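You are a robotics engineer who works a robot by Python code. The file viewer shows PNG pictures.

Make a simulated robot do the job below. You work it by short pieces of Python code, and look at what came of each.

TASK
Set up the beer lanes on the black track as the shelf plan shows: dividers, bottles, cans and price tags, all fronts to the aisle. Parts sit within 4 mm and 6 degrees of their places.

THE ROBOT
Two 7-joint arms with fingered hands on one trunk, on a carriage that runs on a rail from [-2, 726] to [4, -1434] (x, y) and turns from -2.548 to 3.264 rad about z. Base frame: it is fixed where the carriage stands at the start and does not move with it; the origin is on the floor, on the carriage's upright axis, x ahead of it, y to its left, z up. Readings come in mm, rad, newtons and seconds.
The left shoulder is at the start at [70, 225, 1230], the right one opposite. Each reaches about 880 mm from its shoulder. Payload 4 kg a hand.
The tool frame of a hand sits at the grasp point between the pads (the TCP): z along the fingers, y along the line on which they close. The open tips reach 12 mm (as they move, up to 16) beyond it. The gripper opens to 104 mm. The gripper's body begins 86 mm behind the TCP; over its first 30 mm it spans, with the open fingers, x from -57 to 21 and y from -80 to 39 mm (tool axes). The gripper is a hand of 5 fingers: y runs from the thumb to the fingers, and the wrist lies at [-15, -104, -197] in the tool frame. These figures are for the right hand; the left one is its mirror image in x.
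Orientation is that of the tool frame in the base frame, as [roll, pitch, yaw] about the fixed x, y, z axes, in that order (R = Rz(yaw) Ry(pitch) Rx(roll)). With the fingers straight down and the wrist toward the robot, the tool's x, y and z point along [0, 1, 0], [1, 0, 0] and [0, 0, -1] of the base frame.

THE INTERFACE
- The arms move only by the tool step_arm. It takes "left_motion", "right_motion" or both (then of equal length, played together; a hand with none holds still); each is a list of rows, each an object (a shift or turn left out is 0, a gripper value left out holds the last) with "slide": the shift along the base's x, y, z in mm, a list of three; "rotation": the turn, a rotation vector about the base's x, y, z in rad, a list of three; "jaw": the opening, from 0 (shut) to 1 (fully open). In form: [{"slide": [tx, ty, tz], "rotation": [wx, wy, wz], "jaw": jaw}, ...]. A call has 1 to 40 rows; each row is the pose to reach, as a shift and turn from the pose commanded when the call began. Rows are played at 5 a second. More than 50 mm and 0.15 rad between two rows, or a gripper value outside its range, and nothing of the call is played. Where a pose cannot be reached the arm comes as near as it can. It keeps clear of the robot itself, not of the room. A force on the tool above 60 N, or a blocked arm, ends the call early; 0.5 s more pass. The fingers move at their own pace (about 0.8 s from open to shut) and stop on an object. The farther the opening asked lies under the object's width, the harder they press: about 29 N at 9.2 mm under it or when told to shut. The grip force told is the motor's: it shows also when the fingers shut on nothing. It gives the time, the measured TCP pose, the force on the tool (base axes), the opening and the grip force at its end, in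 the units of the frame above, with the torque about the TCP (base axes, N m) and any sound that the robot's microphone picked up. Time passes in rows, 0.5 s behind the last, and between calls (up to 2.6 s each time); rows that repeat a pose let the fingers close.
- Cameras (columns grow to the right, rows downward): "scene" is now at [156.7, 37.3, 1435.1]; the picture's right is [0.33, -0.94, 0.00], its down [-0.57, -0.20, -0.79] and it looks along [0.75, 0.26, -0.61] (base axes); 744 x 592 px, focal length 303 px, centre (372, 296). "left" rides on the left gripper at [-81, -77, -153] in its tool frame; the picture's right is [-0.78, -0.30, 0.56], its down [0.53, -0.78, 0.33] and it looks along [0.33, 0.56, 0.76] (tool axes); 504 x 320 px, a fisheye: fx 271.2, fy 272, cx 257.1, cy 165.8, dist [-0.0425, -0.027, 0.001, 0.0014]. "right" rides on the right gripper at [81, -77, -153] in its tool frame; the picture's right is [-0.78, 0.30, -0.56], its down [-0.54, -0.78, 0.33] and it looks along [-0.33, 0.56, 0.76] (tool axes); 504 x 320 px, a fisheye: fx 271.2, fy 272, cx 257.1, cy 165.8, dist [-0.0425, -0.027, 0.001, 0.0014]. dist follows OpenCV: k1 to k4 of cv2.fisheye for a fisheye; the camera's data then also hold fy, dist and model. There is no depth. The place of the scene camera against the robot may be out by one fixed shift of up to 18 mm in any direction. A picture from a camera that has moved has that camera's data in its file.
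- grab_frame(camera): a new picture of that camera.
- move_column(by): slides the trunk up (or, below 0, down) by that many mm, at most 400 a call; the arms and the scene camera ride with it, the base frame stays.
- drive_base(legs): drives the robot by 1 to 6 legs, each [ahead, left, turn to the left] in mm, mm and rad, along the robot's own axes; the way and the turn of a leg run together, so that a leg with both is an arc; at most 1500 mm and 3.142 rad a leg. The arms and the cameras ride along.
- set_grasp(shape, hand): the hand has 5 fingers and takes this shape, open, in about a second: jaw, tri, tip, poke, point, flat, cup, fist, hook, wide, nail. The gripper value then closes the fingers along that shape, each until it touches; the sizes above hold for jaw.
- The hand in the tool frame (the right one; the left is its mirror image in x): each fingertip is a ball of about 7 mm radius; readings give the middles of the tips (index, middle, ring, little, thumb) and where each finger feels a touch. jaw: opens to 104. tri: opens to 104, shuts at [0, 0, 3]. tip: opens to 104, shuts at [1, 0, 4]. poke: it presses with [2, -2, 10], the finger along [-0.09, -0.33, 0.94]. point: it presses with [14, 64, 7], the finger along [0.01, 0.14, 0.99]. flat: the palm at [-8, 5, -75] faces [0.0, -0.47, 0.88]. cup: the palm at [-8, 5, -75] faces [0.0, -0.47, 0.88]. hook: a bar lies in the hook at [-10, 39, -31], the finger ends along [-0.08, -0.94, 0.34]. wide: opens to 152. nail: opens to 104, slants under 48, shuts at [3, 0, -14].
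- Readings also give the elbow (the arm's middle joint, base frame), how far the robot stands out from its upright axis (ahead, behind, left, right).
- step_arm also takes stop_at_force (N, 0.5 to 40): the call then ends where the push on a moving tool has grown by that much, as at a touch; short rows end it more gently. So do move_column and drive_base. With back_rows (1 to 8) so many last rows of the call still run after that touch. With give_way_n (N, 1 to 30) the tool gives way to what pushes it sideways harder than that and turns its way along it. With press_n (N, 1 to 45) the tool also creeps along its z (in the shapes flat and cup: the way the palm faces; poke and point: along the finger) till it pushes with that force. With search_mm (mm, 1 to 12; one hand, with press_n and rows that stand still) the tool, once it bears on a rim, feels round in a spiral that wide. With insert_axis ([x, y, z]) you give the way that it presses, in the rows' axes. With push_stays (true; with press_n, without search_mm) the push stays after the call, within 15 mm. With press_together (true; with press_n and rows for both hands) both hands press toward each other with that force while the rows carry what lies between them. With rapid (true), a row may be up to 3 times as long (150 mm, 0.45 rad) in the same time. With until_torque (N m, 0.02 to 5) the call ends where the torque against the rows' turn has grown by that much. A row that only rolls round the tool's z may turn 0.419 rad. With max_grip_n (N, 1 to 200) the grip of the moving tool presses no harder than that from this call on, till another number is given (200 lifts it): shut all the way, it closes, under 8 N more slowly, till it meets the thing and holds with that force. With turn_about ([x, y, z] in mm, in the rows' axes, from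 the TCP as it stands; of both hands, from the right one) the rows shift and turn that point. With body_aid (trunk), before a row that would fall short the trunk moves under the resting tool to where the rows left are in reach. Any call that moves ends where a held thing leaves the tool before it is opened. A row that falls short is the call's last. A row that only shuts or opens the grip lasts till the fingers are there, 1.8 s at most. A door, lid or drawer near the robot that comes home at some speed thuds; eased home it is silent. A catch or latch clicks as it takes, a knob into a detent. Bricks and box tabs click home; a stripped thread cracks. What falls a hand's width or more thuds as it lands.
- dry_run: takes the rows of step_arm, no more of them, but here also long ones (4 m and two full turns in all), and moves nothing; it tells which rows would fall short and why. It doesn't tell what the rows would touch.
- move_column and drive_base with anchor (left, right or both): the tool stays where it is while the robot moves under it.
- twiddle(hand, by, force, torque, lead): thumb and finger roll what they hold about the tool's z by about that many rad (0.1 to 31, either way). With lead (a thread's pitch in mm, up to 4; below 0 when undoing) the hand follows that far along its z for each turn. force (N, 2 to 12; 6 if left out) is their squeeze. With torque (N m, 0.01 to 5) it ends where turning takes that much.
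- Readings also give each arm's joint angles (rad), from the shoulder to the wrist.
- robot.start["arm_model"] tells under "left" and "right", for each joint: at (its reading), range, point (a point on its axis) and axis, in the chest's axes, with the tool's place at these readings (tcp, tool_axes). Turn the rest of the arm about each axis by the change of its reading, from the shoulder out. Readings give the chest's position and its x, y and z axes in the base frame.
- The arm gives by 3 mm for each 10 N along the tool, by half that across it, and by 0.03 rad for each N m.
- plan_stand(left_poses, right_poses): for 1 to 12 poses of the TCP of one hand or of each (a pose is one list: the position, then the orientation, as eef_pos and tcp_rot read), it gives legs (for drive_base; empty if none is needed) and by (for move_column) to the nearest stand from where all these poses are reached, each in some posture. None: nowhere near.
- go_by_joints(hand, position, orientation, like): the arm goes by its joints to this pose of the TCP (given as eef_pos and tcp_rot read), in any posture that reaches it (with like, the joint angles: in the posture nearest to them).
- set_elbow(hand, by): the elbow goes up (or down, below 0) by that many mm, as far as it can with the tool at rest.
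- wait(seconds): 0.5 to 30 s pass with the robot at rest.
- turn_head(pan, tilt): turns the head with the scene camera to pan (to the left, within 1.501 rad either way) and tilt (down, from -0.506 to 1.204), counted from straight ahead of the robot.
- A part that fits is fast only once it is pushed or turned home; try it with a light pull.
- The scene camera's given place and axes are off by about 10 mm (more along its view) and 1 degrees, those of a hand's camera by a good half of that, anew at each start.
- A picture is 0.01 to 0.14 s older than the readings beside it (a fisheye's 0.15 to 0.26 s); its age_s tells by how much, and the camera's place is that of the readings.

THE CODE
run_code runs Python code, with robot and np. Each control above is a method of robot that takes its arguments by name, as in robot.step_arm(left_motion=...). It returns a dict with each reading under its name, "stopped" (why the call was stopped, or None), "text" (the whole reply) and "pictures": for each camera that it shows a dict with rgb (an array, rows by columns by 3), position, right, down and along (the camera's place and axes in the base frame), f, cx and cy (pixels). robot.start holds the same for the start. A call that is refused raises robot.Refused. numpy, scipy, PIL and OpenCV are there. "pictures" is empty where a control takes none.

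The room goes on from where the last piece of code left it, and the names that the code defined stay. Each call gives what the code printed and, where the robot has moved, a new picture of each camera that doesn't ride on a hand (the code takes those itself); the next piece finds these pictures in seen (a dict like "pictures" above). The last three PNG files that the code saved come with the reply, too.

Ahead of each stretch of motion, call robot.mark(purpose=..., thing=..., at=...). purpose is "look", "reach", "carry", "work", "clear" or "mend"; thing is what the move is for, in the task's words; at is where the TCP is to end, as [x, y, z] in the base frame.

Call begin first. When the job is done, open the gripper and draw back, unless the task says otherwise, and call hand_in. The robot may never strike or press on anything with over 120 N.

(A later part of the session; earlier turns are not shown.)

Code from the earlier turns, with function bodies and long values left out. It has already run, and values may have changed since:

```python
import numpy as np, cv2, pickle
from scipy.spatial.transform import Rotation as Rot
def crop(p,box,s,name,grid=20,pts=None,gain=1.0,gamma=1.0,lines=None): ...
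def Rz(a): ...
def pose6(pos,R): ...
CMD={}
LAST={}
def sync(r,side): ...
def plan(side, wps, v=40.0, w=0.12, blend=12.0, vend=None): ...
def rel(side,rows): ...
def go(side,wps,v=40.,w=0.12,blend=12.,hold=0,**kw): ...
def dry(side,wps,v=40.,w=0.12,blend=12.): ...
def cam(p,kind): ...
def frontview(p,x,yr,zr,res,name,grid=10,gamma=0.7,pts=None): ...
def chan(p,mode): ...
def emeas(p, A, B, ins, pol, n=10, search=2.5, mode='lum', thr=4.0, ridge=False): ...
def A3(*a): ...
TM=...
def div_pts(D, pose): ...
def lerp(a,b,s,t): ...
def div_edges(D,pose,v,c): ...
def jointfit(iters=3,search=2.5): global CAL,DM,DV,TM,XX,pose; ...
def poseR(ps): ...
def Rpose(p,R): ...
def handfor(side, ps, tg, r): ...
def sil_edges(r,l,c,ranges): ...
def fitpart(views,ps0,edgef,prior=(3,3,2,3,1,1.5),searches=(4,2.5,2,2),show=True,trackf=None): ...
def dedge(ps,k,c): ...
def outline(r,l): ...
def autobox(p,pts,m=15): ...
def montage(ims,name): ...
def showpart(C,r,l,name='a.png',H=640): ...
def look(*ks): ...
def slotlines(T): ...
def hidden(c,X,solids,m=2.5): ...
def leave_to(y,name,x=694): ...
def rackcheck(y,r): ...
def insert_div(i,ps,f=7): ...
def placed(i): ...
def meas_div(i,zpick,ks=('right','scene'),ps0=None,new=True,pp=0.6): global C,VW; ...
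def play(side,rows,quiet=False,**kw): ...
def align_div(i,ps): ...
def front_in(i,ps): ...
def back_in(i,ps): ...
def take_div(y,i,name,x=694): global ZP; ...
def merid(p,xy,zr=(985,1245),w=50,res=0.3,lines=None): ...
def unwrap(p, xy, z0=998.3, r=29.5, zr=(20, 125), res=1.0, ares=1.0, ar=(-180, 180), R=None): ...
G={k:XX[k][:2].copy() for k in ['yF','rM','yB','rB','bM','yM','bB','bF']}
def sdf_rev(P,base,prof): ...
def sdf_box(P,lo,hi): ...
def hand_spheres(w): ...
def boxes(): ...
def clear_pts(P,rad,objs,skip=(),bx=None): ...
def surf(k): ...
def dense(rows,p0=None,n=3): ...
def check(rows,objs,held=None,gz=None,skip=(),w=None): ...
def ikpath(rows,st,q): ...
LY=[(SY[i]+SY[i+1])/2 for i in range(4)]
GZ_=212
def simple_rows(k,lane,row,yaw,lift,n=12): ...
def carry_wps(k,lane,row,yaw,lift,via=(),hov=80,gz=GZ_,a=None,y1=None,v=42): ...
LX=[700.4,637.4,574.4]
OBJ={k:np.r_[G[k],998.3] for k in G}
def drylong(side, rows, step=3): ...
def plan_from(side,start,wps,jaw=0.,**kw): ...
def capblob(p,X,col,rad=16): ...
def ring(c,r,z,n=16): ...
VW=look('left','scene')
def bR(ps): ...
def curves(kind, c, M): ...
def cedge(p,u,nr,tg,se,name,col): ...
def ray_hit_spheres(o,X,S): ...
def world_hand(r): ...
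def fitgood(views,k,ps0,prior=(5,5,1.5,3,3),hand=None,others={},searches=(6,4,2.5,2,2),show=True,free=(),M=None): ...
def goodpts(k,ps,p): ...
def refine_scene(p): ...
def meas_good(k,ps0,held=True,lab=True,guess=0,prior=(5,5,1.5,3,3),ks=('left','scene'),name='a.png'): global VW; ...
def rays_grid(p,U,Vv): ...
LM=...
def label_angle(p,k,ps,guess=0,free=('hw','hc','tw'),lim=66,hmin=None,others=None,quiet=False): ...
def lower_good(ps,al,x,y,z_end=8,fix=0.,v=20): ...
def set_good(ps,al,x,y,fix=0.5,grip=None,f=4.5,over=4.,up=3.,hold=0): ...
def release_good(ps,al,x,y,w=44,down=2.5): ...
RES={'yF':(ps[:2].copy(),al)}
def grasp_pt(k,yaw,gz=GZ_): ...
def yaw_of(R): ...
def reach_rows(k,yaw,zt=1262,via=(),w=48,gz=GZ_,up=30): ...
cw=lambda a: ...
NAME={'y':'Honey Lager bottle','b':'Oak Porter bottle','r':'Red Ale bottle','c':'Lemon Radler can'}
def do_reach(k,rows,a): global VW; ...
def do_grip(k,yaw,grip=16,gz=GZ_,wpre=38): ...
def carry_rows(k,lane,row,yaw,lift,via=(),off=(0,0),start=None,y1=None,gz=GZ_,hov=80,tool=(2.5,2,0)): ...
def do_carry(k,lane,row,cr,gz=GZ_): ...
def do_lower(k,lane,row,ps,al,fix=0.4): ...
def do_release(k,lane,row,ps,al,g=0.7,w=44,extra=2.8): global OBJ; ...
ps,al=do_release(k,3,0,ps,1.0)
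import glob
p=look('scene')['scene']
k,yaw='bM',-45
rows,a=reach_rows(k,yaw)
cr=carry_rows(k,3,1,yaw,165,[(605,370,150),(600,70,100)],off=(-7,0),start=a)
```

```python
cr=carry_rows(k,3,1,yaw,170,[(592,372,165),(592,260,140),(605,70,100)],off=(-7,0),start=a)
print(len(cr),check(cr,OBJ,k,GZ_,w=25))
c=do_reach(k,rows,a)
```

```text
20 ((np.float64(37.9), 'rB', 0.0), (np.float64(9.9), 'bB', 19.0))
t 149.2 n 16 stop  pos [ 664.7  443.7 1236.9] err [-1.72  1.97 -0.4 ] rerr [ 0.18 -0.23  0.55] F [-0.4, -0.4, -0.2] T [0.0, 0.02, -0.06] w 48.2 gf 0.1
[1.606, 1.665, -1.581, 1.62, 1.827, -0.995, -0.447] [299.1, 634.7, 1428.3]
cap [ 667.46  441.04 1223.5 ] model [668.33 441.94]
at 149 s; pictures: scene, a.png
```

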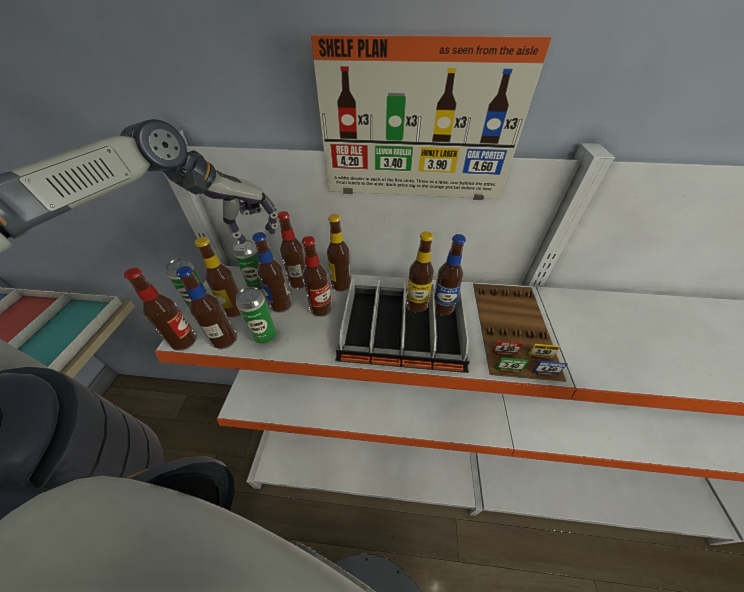

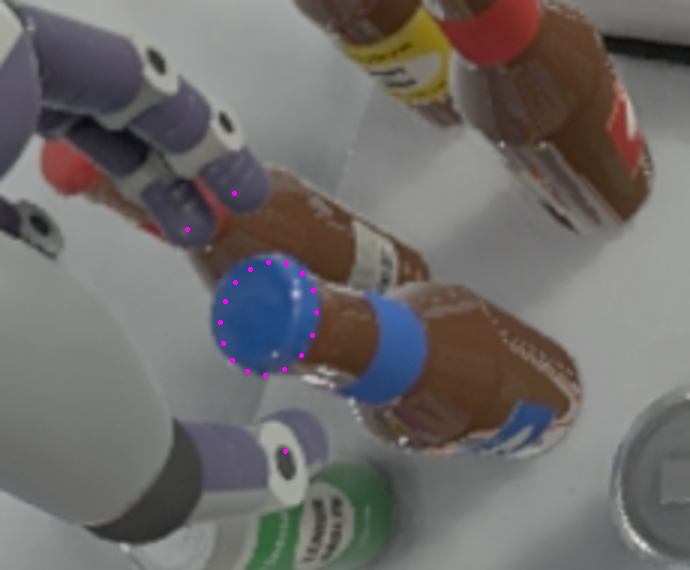

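```python
r=do_grip(k,yaw)
cr=carry_rows(k,3,1,yaw,170,[(592,372,165),(592,260,140),(605,70,100)],off=(-7,0))
print(check(cr,OBJ,k,GZ_,w=25))
ps,al=do_carry(k,3,1,cr)
```

```text
t 151.7 n 4 stop  pos [ 667.5  442.  1210.2] err [ 1.08  0.27 -0.1 ] rerr [ 0.1  -0.23  0.44] F [-0.7, 0.1, -0.1] T [0.03, 0.01, -0.01] w 19.7 gf 16.1
     left_touch [[-6.0, 12.6, 4.2], [7.9, 13.1, 3.4], None, None, [1.0, -12.0, 2.8]]
[[-9.1, 16.1, 3.8], [8.8, 16.5, 4.6], [23.7, -7.0, -60.9], [35.2, -7.6, -67.1], [0.1, -17.6, 2.3]]
((np.float64(37.9), 'rB', 0.0), (np.float64(9.9), 'bB', 19.0))
t 157.4 n 22 stop  pos [ 630.2    3.2 1293.4] err [ 0.28 -0.62 -1.3 ] rerr [0.1  0.17 0.09] F [-0.13, 0.29, -5.12] T [-0.04, 0.01, -0.02] w 18.9 gf 15.9
     left_touch [[-5.2, 12.3, 3.5], [8.2, 14.3, 4.2], None, None, [1.9, -11.7, 3.0]]
[1.813, 0.377, -1.733, 1.45, 1.216, -1.806, 1.967] [[-7.9, 15.6, 3.4], [9.8, 18.0, 4.5], [24.3, -3.7, -65.8], [37.5, -6.0, -71.2], [1.1, -16.4, 1.7]]
   left body 0.9(23) base 0.9(6) band 0.5(3) b1 0.5(10) b2 0.0(5) cap 0.5(10) top 0.8(6)
   scene body 0.4(21) base 0.4(10) band 0.6(6) b1 0.3(10) b2 0.2(8) cap 0.1(8) top 0.1(3)
fit bM [ 628.75    4.13 1084.05   -1.25    0.4 ] +- [0.31 0.3  0.19 0.1  0.11] {}
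top at [ 630.34    9.09 1311.99]
label bM 4.9 +- 0.8 {'hw': 52.3, 'hc': 68.1, 'tw': 22.8} rms 26.4 px 335 cam az -14
at 157 s; pictures: scene, a.png
```

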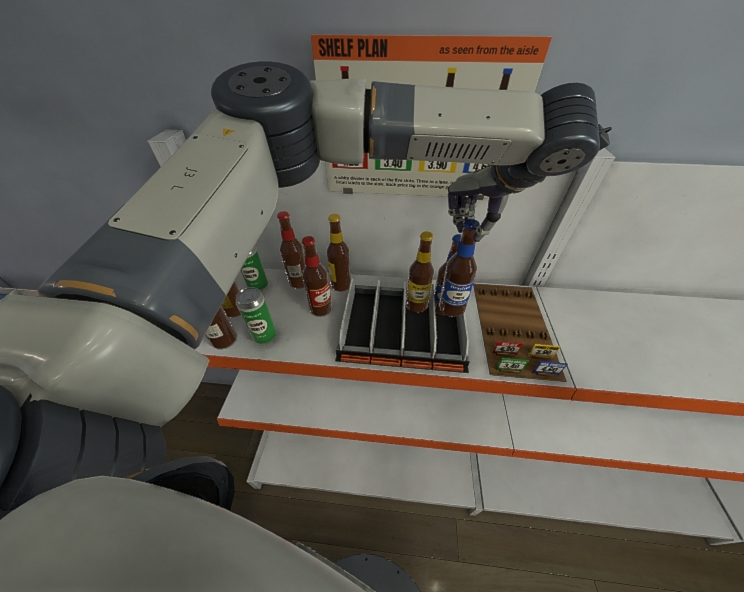

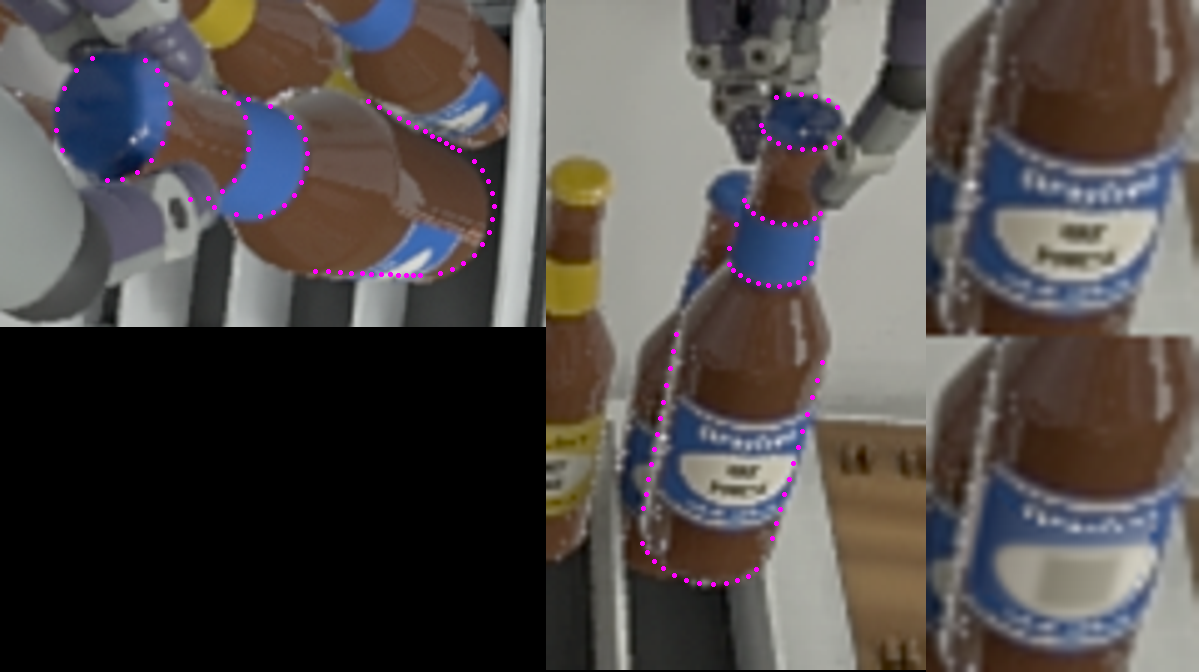

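```python
W=lower_good(ps,al,LX[1]-0.8,LY[3],z_end=2.5,fix=0.4)
rows=plan('left',W,blend=5)
for q in rows: print(q[0],round(yaw_of(q[1]),1))
print(check(rows,OBJ,k,GZ_,w=22))
for w in (36,40,44): print(w,check(rows[-2:],OBJ,k,GZ_,w=w))
```

```text
[ 633.07    4.26 1291.11] 27.8
[ 636.63    4.75 1286.28] 25.3
[ 636.95    4.79 1277.12] 25.1
[ 636.95    4.79 1262.02] 25.1
[ 636.95    4.79 1242.82] 25.1
[ 636.95    4.79 1223.87] 25.1
[ 636.95    4.79 1216.05] 25.1
((np.float64(10.8), 'bB', 6.0), (np.float64(1.2), 'div4', 1.6666666666666667))
36 ((np.float64(5.9), 'bB', 1.0), (np.float64(1.3), 'div4', 1.0))
40 ((np.float64(4.5), 'bB', 1.0), (np.float64(1.3), 'div4', 1.0))
44 ((np.float64(3.2), 'bB', 1.0), (np.float64(1.3), 'div4', 1.0))
at 157 s; pictures: none, as the robot has not moved
```

```python
def do_lower(k,lane,row,ps,al,fix=0.4,dx=0):
    W=lower_good(ps,al,LX[row]+dx,LY[lane],z_end=2.5,fix=fix)
    r=go('left',W,blend=5,hold=1); print(r['left_fingertips'])
    return meas_good(k,A3(LX[row]+dx,LY[lane],TM['zf']+2.5,ps[3]*(1-fix),ps[4]*(1-fix)))
ps,al=do_lower(k,3,1,ps,al,dx=-0.8)
```

```text
t 159.4 n 8 stop  pos [ 635.7    3.8 1216.8] err [-1.25 -0.99  0.75] rerr [0.2  0.49 0.43] F [0.4, 0.1, -5.8] T [-0.04, -0.02, 0.0] w 19.0 gf 15.9
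     left_touch [[-5.3, 12.2, 4.4], [7.9, 13.5, 4.1], None, None, [2.4, -11.9, 3.1]]
[[-7.9, 15.6, 3.4], [10.3, 17.0, 4.1], [24.3, -3.7, -65.8], [37.5, -6.0, -71.2], [-0.3, -16.9, 2.2]]
   left body 0.4(23) base 0.3(3) band 0.4(3) b1 0.3(10) b2 0.1(5) cap 0.3(8) top 0.2(6)
   scene body 0.6(17) base 1.2(3) band 0.2(5) b1 0.1(10) b2 0.0(8) cap 0.2(8) top 0.2(4)
fit bM [ 630.29    8.63 1005.87    0.16    1.65] +- [0.33 0.41 0.24 0.13 0.12] {}
top at [ 636.86    8.01 1233.78]
label bM 1.4 +- 0.8 {'hw': 54.1, 'hc': 71.8, 'tw': 18.1} rms 22.1 px 261 cam az -14
at 159 s; pictures: scene, a.png
```

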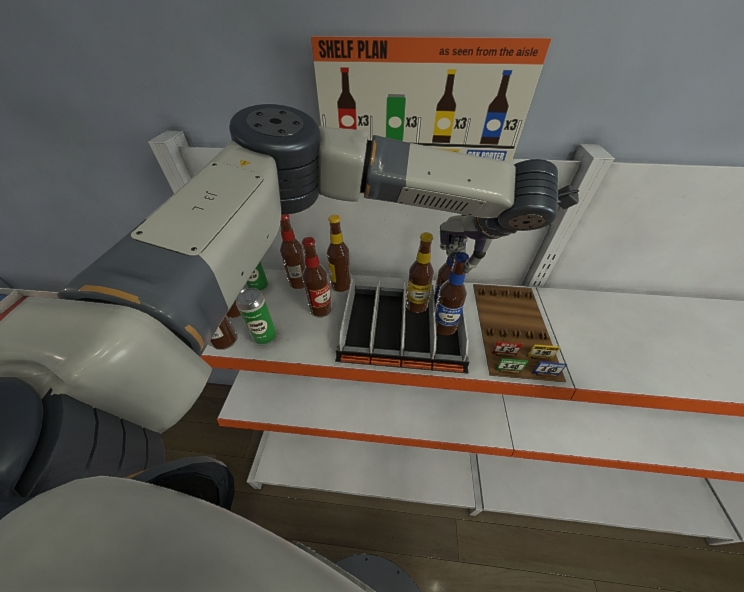

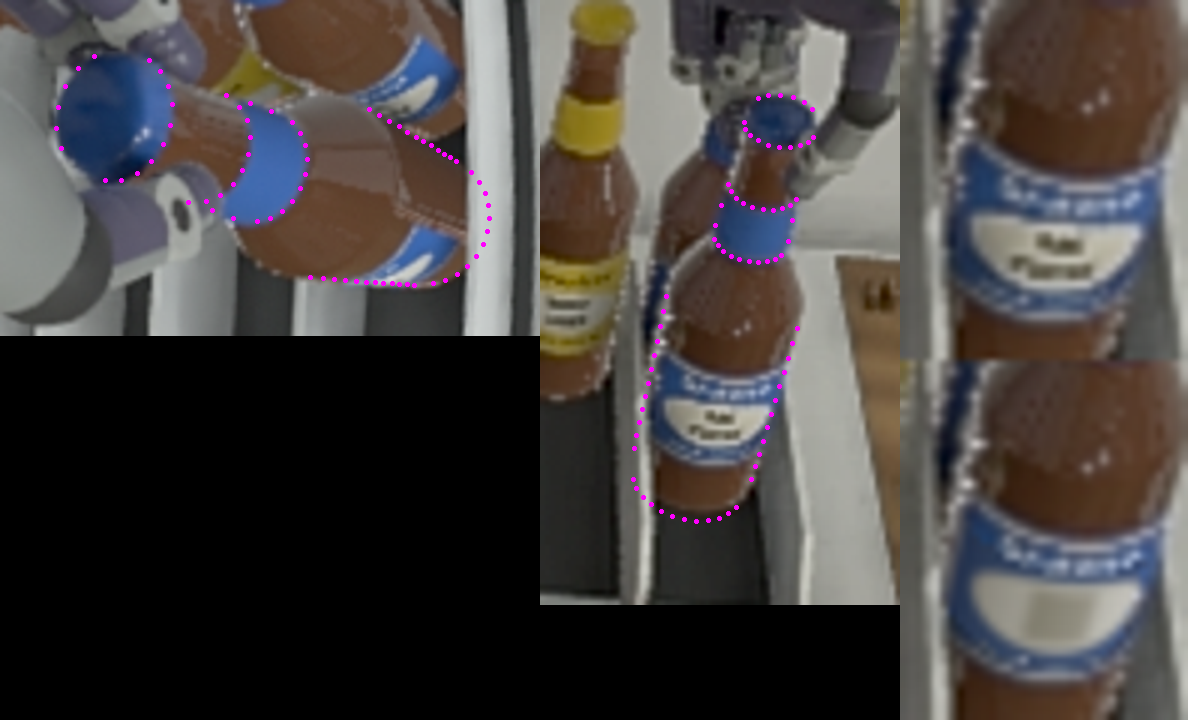

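```python
def do_release(k,lane,row,ps,al,g=0.85,w=40,extra=2.8,fix=0.7,dx=0,dy=0):
    global OBJ
    p,R=CMD['left']; pm=np.array(LAST['r']['left_eef_pos']); dR=Rz(-al)@Rot.from_rotvec(-fix*Rot.from_matrix(bR(ps)).as_rotvec()).as_matrix()
    t=A3(ps[0]+g*(LX[row]+dx-ps[0]),ps[1]+g*(LY[lane]+dy-ps[1]),TM['zf']); q=p+(dR@(pm-ps[:3])+t-pm)
    rows=[(q+[0,0,2.0],dR@R,0.),(q-[0,0,extra*.2],dR@R,0.),(q-[0,0,extra],dR@R,0.)]
    r=play('left',rows)
    assert not r['stopped']
    robot.mark(purpose='clear',thing=NAME[k[0]],at=(q+[0,0,35]).tolist())
    r=play('left',[(q-[0,0,extra],dR@R,w/104)],quiet=True)
    ps,al=meas_good(k,A3(LX[row],LY[lane],1003,0,0),prior=(5,5,.7,.1,.1))
    OBJ[k]=np.r_[ps[:2],TM['zf']]; RES[k]=(ps[:2].copy(),al); return ps,al
ps,al=do_release(k,3,1,ps,0.5,dx=-0.6,w=39)
```

```text
t 160.4 n 3 stop  pos [ 638.2    2.7 1213.7] err [ 0.01 -1.09  3.34] rerr [0.28 0.36 0.18] F [1.3, -0.1, 2.3] T [0.01, 0.0, 0.01] w 19.3 gf 16.3
     left_touch [[-4.3, 11.6, 4.3], [8.7, 13.6, 3.8], None, None, [2.7, -12.1, 3.6]]
   left body 0.5(21) base 0.9(2) band 0.8(5) b1 0.3(10) b2 0.2(8) cap 0.3(10) top 0.9(6)
   scene body 0.6(18) base 0.2(9) band 0.2(5) b1 0.3(10) b2 0.2(8) cap 0.3(8) top 0.3(4)
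fit bM [ 639.85    6.58 1002.96   -0.12   -0.  ] +- [0.24 0.27 0.22 0.08 0.07] {}
top at [ 639.85    7.05 1230.96]
label bM -0.1 +- 0.9 {'hw': 53.6, 'hc': 68.0, 'tw': 18.6} rms 23.8 px 246 cam az -14
at 163 s; pictures: scene, a.png
```

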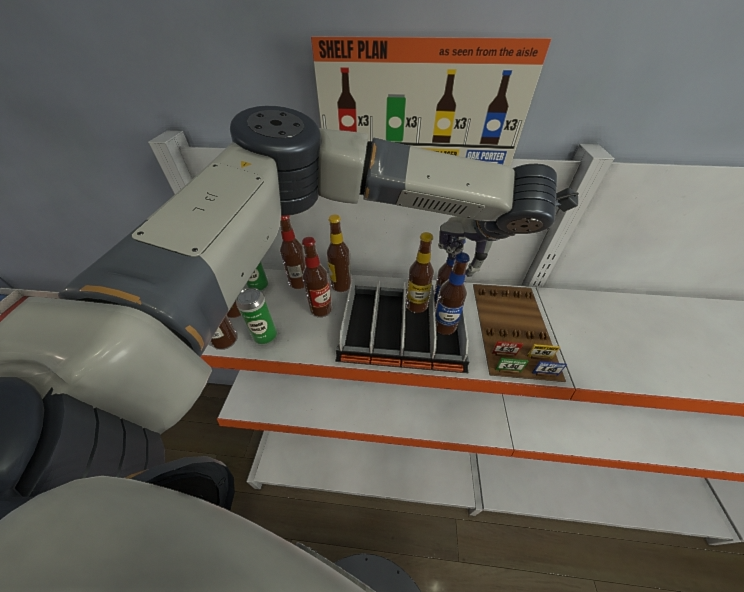

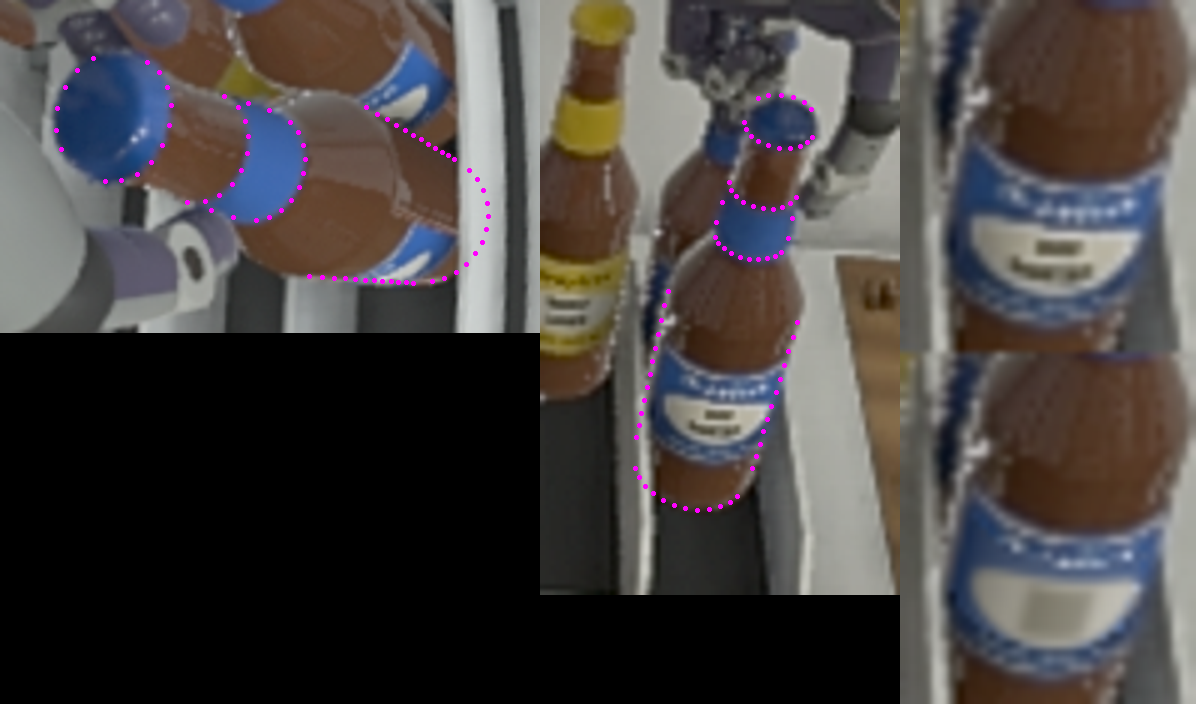

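```python
k,yaw='bF',-85
rows,a=reach_rows(k,yaw)
print(len(rows),check(rows[:3],OBJ), check(rows[3:],OBJ))
print(drylong('left',rows,2))
cr=carry_rows(k,3,2,yaw,170,[(552,390,170),(560,270,130),(560,70,100)],off=(-6,0),start=a)
print(len(cr),check(cr,OBJ,k,GZ_,w=25))
print(drylong('left',rows+cr,2))
for q in cr: print(q[0],round(yaw_of(q[1])))
```

```text
19 ((np.float64(2.8), 'bM', 0.3333333333333333), (1000000000.0,)) ((np.float64(10.1), 'bF', 15.0), (1000000000.0,))
every row is in reach
left 
True
25 ((np.float64(42.3), 'rF', 0.0), (np.float64(10.4), 'bM', 24.0))
every row is in reach
left 
True
[ 540.26  545.45 1219.29] -85
[ 540.26  545.45 1233.64] -85
[ 540.26  545.45 1257.13] -81
[ 540.26  545.45 1289.94] -73
[ 540.26  545.45 1323.54] -65
[ 540.3   544.91 1356.6 ] -57
[ 541.24  532.52 1377.79] -49
[ 543.53  502.18 1380.28] -41
[ 546.06  468.68 1380.3 ] -33
[ 548.59  435.18 1380.3 ] -25
[ 551.09  401.78 1379.6 ] -17
[ 553.37  369.29 1373.18] -9
[ 555.5   337.45 1362.78] -1
[ 557.62  305.63 1352.19] 7
[ 559.45  273.62 1342.34] 15
[ 559.99  240.74 1335.95] 23
[ 560.    207.52 1330.93] 31
[ 560.    174.29 1325.94] 39
[ 560.    141.06 1320.96] 47
[ 560.01  107.82 1315.98] 55
[ 560.69   74.61 1311.4 ] 63
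[ 564.62   41.5  1308.74] 71
[ 569.17   12.97 1306.04] 78
[ 570.48    4.78 1299.75] 80
[ 570.51    4.58 1294.7 ] 80
at 163 s; pictures: scene
```

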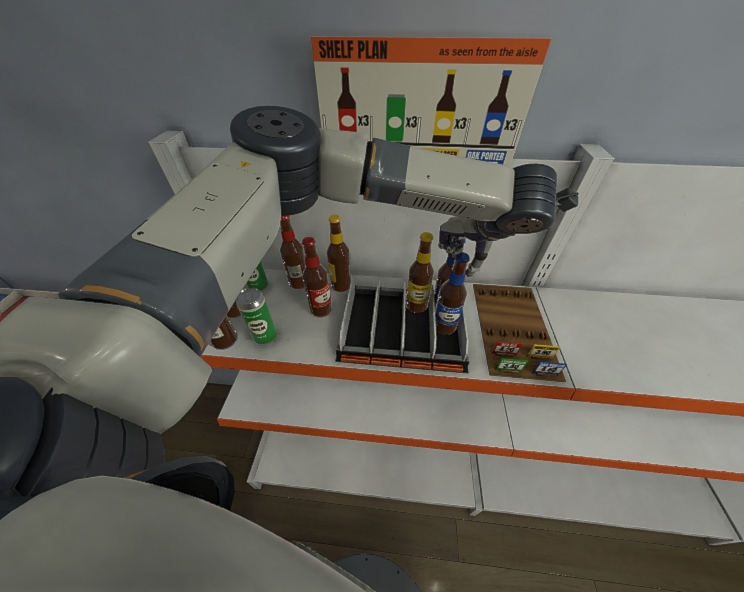

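```python
ST=(151,np.degrees(-0.45),1429)
def margins(rows):
    w,m,Q=ikpath(rows,ST,np.array(LAST['r']['left_joint angles'])); return round(w,1),m.round(2),Q[-1].round(2)
for yaw in (-85,-95,-105,-115):
    rows,a=reach_rows(k,yaw)
    cr=carry_rows(k,3,2,yaw,170,[(552,390,170),(560,270,130),(560,70,100)],off=(-6,0),start=a)
    low=[(cr[-1][0]-[0,0,z],cr[-1][1],0) for z in (30,60,80)]
    print(yaw,check(rows[3:],OBJ)[0],margins(rows),'\n   ',margins(rows+cr+low))
```

```text
-85 (np.float64(10.1), 'bF', 15.0) (np.float64(0.0), array([1.16, 0.67, 0.75, 0.36, 0.65, 0.34, 1.02]), array([ 1.55,  1.89, -1.54,  1.52,  2.22, -1.48, -1.43])) 
    (np.float64(0.1), array([0.84, 0.5 , 0.41, 0.24, 0.64, 0.06, 0.21]), array([ 1.87,  0.11, -2.14,  1.22,  1.85, -1.81,  2.8 ]))
-95 (np.float64(10.1), 'bF', 16.0) (np.float64(0.0), array([1.16, 0.71, 0.75, 0.37, 0.62, 0.34, 1.02]), array([ 1.48,  1.83, -1.49,  1.46,  2.24, -1.57, -1.58])) 
    (np.float64(0.1), array([0.87, 0.53, 0.43, 0.25, 0.61, 0.07, 0.3 ]), array([ 1.88,  0.14, -2.12,  1.32,  1.75, -1.78,  2.7 ]))
-105 (np.float64(10.1), 'bF', 17.0) (np.float64(0.0), array([1.16, 0.76, 0.75, 0.39, 0.62, 0.33, 1.02]), array([ 1.4 ,  1.78, -1.43,  1.41,  2.25, -1.66, -1.73])) 
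    (np.float64(0.1), array([0.9 , 0.57, 0.47, 0.25, 0.6 , 0.08, 0.4 ]), array([ 1.88,  0.18, -2.09,  1.41,  1.64, -1.75,  2.61]))
-115 (np.float64(10.1), 'bF', 18.0) (np.float64(0.0), array([1.16, 0.8 , 0.75, 0.4 , 0.63, 0.24, 1.02]), array([ 1.32,  1.73, -1.35,  1.37,  2.23, -1.76, -1.87])) 
    (np.float64(0.1), array([0.93, 0.62, 0.5 , 0.26, 0.6 , 0.1 , 0.5 ]), array([ 1.88,  0.22, -2.05,  1.5 ,  1.53, -1.72,  2.51]))
at 163 s; pictures: none, as the robot has not moved
```

```python
k,yaw='bF',-100
rows,a=reach_rows(k,yaw)
print(len(rows),check(rows[:3],OBJ), check(rows[3:],OBJ), drylong('left',rows,2))
c=do_reach(k,rows,a)
```

```text
every row is in reach
left 
20 ((np.float64(2.8), 'bM', 0.3333333333333333), (1000000000.0,)) ((np.float64(10.1), 'bF', 16.0), (1000000000.0,)) True
t 167.7 n 21 stop  pos [ 540.   545.8 1239.1] err [-0.59 -0.03  1.8 ] rerr [-0.02 -0.29  0.37] F [-0.5, 0.1, 0.2] T [0.01, 0.01, 0.04] w 46.9 gf 0.1
[1.904, 1.822, -1.778, 1.443, 2.124, -1.707, -1.585] [250.5, 651.0, 1403.9]
cap [ 538.9   546.23 1223.5 ] model [541.86 544.38]
at 168 s; pictures: scene, a.png
```

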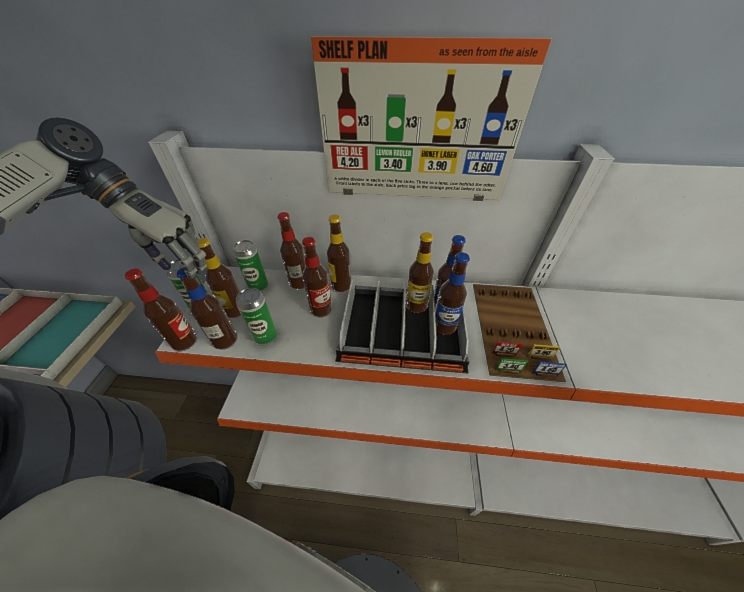

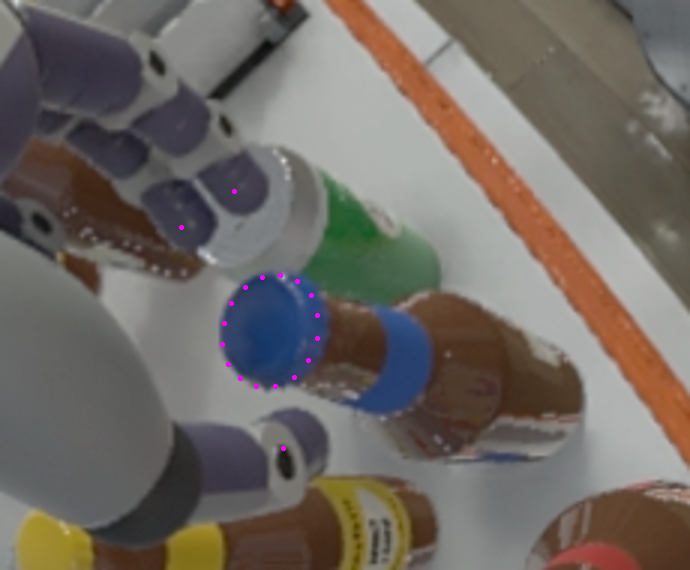

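```python
CANV=[(look('scene')['scene'],None),(VW['left'],world_hand(LAST['r']))]
G[k]=A3(541.3,545.5)
r=do_grip(k,yaw)
cr=carry_rows(k,3,2,yaw,170,[(552,390,170),(560,270,130),(560,70,100)],off=(-5,0),tool=(1,1.5,0))
print(check(cr,OBJ,k,GZ_,w=25))
ps,al=do_carry(k,3,2,cr)
```

```text
t 170.2 n 4 stop  pos [ 539.9  546.9 1210.8] err [-0.13 -0.04  0.5 ] rerr [ 0.1  -0.31  0.49] F [-0.6, -0.6, 0.4] T [-0.01, 0.0, -0.03] w 20.2 gf 11.6
     left_touch [[-4.9, 12.0, 3.1], [8.7, 13.5, 3.9], None, None, [1.7, -11.5, 2.1]]
[[-9.0, 14.7, 3.0], [9.0, 18.1, 3.9], [25.1, -6.9, -59.5], [36.0, -7.9, -66.1], [-0.7, -16.2, 3.2]]
((np.float64(42.9), 'rF', 0.0), (np.float64(11.2), 'bM', 23.0))
t 176.5 n 27 stop  pos [ 570.3    6.4 1293.2] err [ 0.63  1.2  -1.5 ] rerr [0.04 0.3  0.16] F [0.41, 0.16, -5.76] T [0.01, -0.06, 0.03] w 15.8 gf 15.9
     left_touch [[-5.0, 8.5, 4.4], [8.4, 13.5, 4.0], None, None, [0.2, -10.0, 2.8]]
[2.009, 0.176, -2.051, 1.354, 1.761, -1.868, 2.581] [[-8.5, 12.1, 3.1], [9.0, 18.1, 3.9], [25.1, -3.7, -64.5], [36.7, -6.2, -69.9], [0.7, -15.8, 2.9]]
   left body 0.7(23) base 0.3(11) band 1.0(3) b1 0.3(10) b2 0.2(5) cap 0.5(6) top 0.9(6)
   scene body 0.5(24) base 0.6(12) band 0.3(5) b1 0.4(10) b2 0.3(8) cap 0.5(9)
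fit bF [ 568.66    6.28 1079.49   -1.49   -1.25] +- [0.31 0.26 0.19 0.1  0.11] {}
top at [ 563.67   12.22 1307.36]
label bF 3.8 +- 0.8 {'hw': 53.1, 'hc': 69.0, 'tw': 14.6} rms 24.7 px 332 cam az -15
at 177 s; pictures: scene, a.png
```

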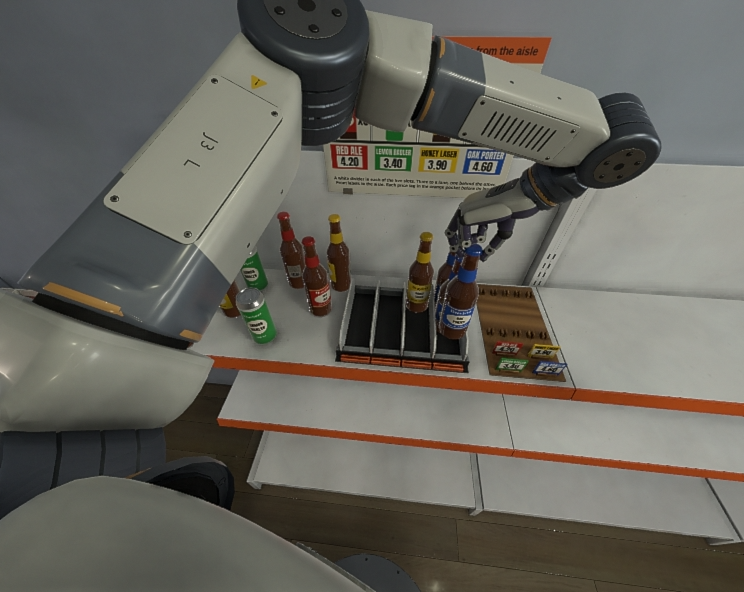

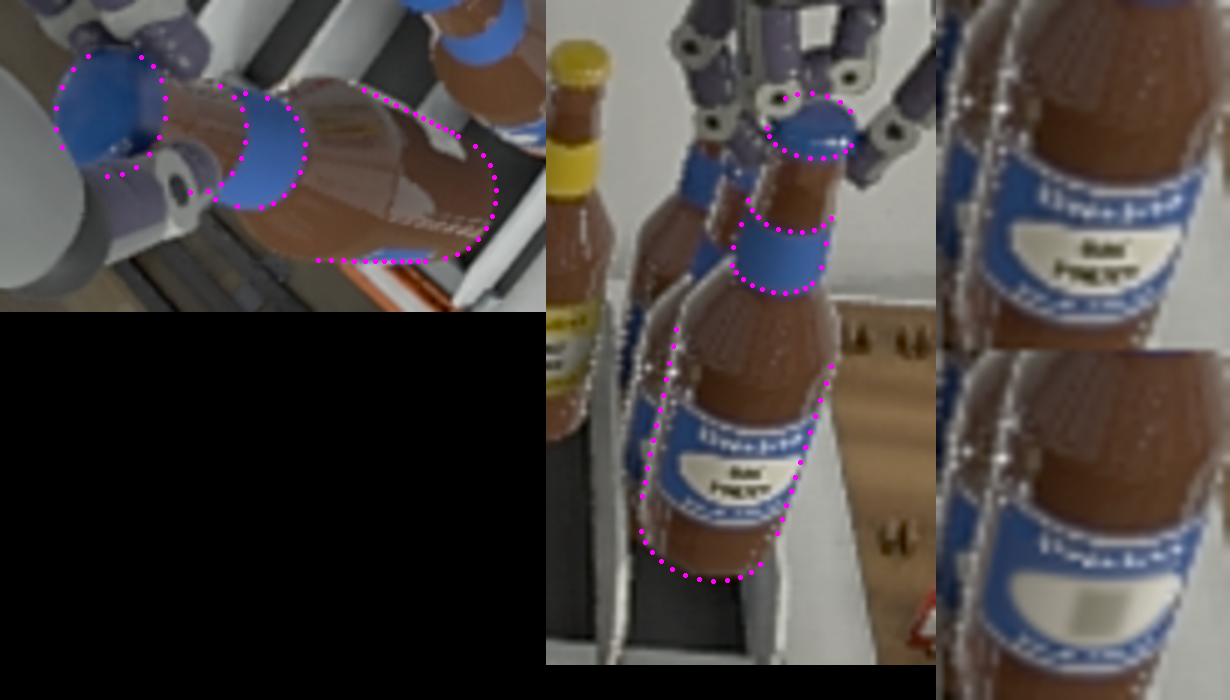

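```python
ps,al=do_lower(k,3,2,ps,al,fix=0.6,dx=1.5)
```

```text
t 178.4 n 8 stop  pos [ 578.7    1.5 1218.5] err [-0.8  -0.79 -2.06] rerr [-0.03  0.31  0.46] F [0.3, -0.4, -5.5] T [0.0, 0.02, 0.03] w 15.8 gf 15.6
     left_touch [[-5.3, 8.5, 4.1], [6.8, 14.3, 3.7], None, None, [1.0, -10.2, 3.4]]
[[-9.1, 10.5, 2.4], [7.9, 18.3, 3.7], [25.1, -3.7, -64.5], [36.7, -6.2, -69.9], [0.7, -15.8, 2.9]]
   left body 0.7(22) base 0.9(1) band 0.6(4) b1 0.9(10) b2 0.3(5) cap 1.2(6) top 0.7(6)
   scene body 0.3(20) base 0.5(10) band 0.2(6) b1 0.4(10) b2 0.1(8) cap 0.6(9)
fit bF [ 579.15    2.41 1005.61   -1.4    -1.5 ] +- [0.36 0.37 0.22 0.13 0.12] {}
top at [ 573.2     7.98 1233.46]
label bF 24.7 +- 1.2 {'hw': 64.8, 'hc': 66.8, 'tw': 17.0} rms 29.3 px 250 cam az -15
at 178 s; pictures: scene, a.png
```

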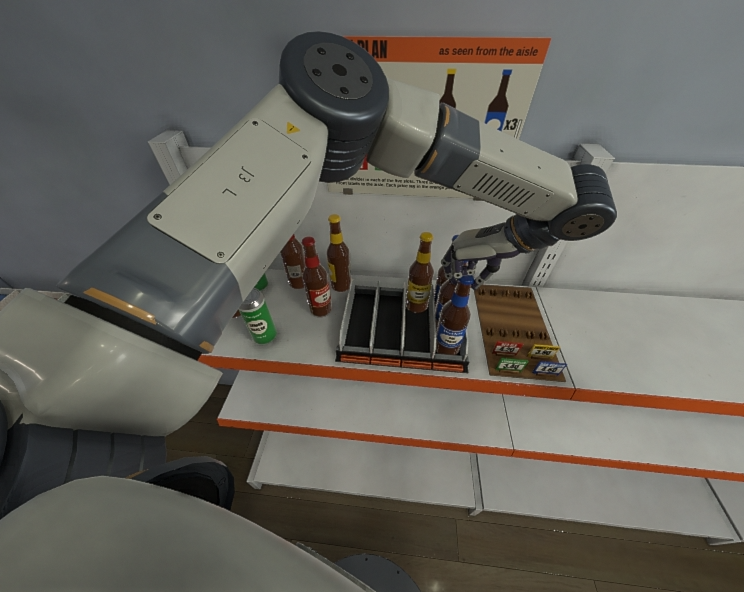

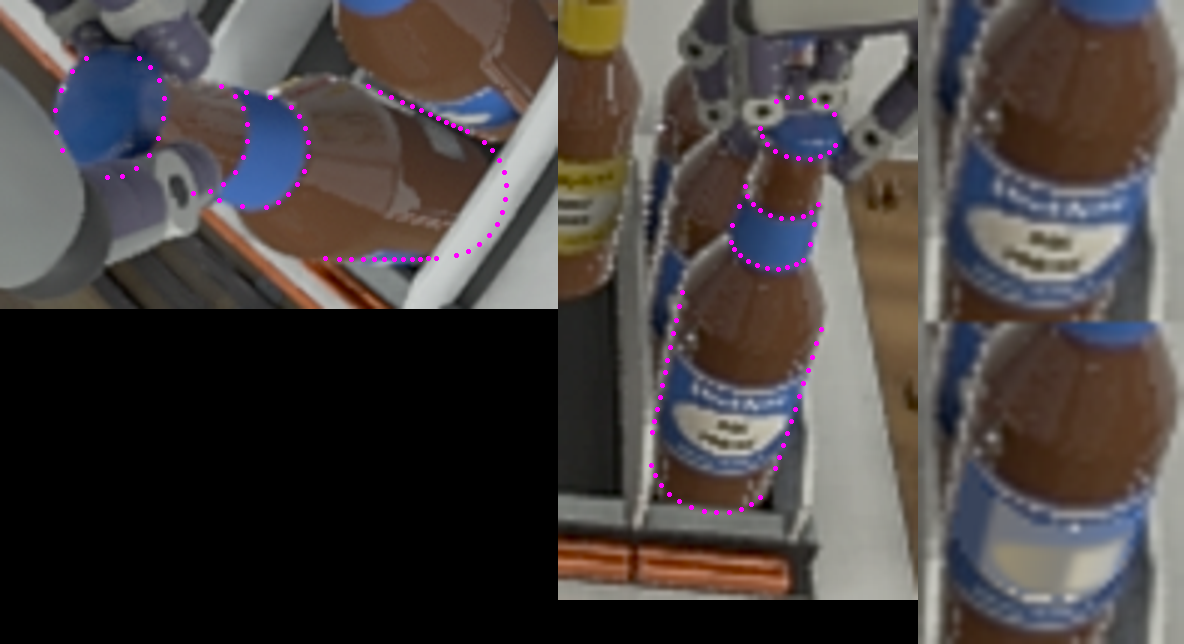

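```python
src=''.join(open(f).read() for f in sorted(glob.glob('lib*.py')))
i=src.rindex('def label_angle'); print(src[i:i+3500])
```

```text
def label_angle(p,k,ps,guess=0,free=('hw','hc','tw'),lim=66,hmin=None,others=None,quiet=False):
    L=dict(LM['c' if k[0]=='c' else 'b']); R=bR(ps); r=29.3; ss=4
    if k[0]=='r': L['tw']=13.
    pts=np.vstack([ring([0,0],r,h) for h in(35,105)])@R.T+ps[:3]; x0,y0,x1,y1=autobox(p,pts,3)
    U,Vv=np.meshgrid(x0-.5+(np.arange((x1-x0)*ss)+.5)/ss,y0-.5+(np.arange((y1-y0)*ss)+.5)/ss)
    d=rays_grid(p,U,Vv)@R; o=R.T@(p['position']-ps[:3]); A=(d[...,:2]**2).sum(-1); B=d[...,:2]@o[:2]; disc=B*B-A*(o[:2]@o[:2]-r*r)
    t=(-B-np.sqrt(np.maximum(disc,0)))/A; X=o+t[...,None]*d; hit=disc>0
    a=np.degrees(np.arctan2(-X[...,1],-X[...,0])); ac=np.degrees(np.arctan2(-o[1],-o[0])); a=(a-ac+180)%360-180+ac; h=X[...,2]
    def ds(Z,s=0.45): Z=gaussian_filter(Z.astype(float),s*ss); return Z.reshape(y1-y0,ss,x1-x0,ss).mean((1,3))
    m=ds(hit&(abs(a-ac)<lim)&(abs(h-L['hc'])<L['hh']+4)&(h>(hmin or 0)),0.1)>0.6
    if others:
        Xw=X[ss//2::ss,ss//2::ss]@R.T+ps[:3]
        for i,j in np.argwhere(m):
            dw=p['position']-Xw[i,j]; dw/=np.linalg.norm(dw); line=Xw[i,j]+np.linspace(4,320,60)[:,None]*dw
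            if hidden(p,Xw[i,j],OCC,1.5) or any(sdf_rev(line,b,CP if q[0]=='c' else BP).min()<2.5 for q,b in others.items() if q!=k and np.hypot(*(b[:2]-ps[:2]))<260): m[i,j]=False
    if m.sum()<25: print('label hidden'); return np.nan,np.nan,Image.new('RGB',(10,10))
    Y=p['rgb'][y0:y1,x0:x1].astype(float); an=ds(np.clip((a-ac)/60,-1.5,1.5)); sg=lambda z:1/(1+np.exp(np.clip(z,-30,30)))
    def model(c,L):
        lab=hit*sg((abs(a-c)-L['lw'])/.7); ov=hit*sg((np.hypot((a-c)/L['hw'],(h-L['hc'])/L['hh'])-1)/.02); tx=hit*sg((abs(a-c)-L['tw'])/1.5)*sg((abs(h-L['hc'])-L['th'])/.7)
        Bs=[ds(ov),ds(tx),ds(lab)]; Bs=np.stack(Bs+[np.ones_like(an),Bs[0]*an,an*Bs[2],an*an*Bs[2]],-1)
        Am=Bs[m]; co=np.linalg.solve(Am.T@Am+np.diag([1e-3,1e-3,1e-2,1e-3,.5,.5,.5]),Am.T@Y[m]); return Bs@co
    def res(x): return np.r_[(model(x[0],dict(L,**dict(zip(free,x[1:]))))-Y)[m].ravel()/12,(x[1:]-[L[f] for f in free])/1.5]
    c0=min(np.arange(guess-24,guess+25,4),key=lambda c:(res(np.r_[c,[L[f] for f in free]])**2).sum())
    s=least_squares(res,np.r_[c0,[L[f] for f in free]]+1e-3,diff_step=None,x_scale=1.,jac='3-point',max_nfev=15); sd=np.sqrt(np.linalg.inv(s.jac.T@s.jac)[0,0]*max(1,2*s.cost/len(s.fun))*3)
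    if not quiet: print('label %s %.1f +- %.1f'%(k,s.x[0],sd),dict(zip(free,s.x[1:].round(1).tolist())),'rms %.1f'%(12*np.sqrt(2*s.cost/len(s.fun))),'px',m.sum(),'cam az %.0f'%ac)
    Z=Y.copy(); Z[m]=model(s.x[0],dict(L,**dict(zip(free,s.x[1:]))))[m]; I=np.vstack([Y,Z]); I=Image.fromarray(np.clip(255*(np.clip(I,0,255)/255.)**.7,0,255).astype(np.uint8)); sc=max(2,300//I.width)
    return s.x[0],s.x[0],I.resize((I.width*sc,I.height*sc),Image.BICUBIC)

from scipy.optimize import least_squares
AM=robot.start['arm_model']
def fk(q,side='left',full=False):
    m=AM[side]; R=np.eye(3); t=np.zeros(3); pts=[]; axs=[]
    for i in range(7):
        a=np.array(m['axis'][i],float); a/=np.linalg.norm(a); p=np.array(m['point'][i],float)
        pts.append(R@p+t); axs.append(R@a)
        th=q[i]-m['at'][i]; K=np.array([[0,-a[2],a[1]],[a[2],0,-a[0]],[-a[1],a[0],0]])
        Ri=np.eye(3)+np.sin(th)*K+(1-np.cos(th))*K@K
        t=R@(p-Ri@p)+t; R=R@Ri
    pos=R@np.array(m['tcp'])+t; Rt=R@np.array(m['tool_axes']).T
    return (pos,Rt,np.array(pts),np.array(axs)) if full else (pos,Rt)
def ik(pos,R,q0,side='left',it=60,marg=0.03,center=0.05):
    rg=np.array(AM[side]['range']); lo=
at 178 s; pictures: none, as the robot has not moved
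```

```python
s2=src[i:src.index('from scipy.optimize import least_squares',i)].replace('lim=66,','lim=66,span=24,').replace('np.arange(guess-24,guess+25,4)','np.arange(guess-span,guess+span+1,4)')
exec(s2)
ims=[]
for fr in [('hc',),('hw','hc','tw')]:
    c_,_,I=label_angle(VW['scene'],k,ps,0,free=fr,span=8); ims.append(I)
montage(ims,'a.png'); print(LM)
```

```text
label bF 26.0 +- 1.0 {'hc': 67.0} rms 29.7 px 250 cam az -15
label bF 25.9 +- 1.5 {'hw': 81.2, 'hc': 66.0, 'tw': 17.2} rms 29.1 px 250 cam az -15
{'b': {'hw': 53.0, 'hh': 15.0, 'hc': 71.0, 'tw': 20.0, 'th': 11.0, 'l0': 38.0, 'l1': 101.0, 'lw': 72.5}, 'c': {'hw': 48.0, 'hh': 26.0, 'hc': 67.0, 'tw': 33.0, 'th': 13.0, 'l0': 4.0, 'l1': 124.0, 'lw': 400.0}}
at 178 s; pictures: a.png
```

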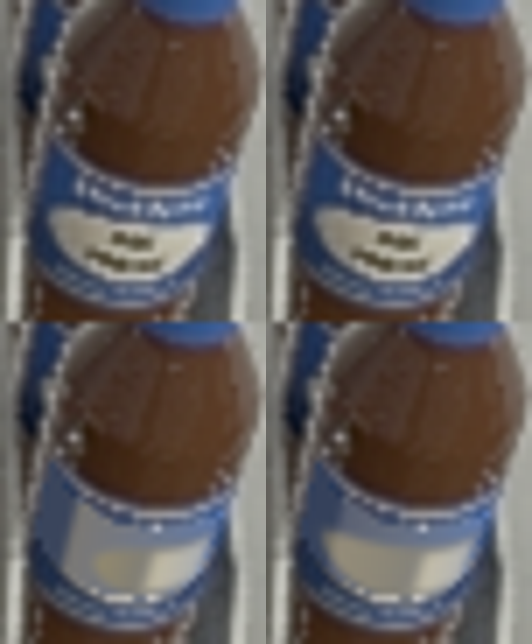

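```python
s3=s2.replace("L=dict(LM['c' if k[0]=='c' else 'b']);","L=dict(LM['c' if k[0]=='c' else 'b'],**(over or {}));").replace('span=24,','span=24,over=None,')
s3=s3.replace("c0=min(np.arange(guess-span,guess+span+1,4),key=lambda c:(res(np.r_[c,[L[f] for f in free]])**2).sum())",
"""c0,h0=min([(c,h_) for c in np.arange(guess-span,guess+span+1,4) for h_ in (-6,-4,-2,0,2)],key=lambda q:(((model(q[0],dict(L,hc=L['hc']+q[1]))-Y)[m])**2).sum())
    L['hc']+=h0""")
exec(s3)
ims=[]
for ov in [dict(lw=400),dict(lw=400,hc=66,hh=17),dict(hc=66)]:
    c_,_,I=label_angle(VW['scene'],k,ps,0,span=12,over=ov); ims.append(I)
montage(ims,'a.png')
```

```text
label bF -4.4 +- 0.9 {'hw': 54.0, 'hc': 64.3, 'tw': 19.7} rms 24.8 px 250 cam az -15
label bF -4.9 +- 0.9 {'hw': 52.4, 'hc': 64.6, 'tw': 17.0} rms 24.5 px 273 cam az -15
label bF -4.8 +- 0.7 {'hw': 55.0, 'hc': 64.6, 'tw': 21.7} rms 22.6 px 251 cam az -15
at 178 s; pictures: a.png
```

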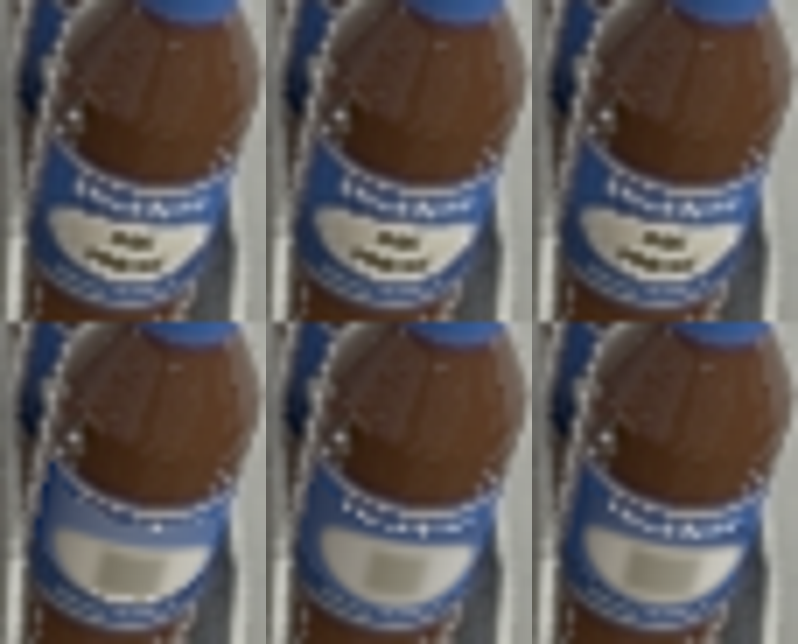

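```python
hd=world_hand(LAST['r'])
p1=fitgood({'scene':VW['scene']},k,np.r_[575,6,1005.2,0,0],prior=(5,5,.5,3,3),hand=hd,others=OBJ)
p2=fitgood({'left':VW['left']},k,np.r_[575,6,1005.2,0,0],prior=(5,5,.7,3,3),hand=hd,others=OBJ)
for q in (p1,p2): print(q[:3]+bR(q)@A3(0,0,228))
p=VW['scene']
ims=[crop(p,autobox(p,goodpts(k,ps,p),14),8,'a.png',grid=0,gamma=.6,pts=pts) for pts in (goodpts(k,ps,p),goodpts(k,p1,p),np.zeros((0,3)))]
montage(ims,'a.png')
_=label_angle(VW['scene'],k,p1,0,span=12)
```

```text
scene body 0.2(20) base 0.4(10) band 0.4(6) b1 0.3(10) b2 0.1(8) cap 0.3(9)
fit bF [ 579.59    2.53 1005.23   -1.15   -1.65] +- [0.65 0.41 0.5  0.16 0.19] {}
   left body 0.8(23) base 1.8(1) band 0.6(4) b1 0.8(10) b2 0.1(5) cap 0.9(8) top 0.4(6)
fit bF [ 577.93    2.33 1005.25   -1.64   -0.97] +- [0.54 1.1  0.61 0.37 0.19] {}
[ 573.03    7.12 1233.09]
[ 574.07    8.86 1233.13]
label bF -4.6 +- 0.9 {'hw': 54.7, 'hc': 64.4, 'tw': 20.0} rms 24.7 px 250 cam az -16
at 178 s; pictures: a.png
```

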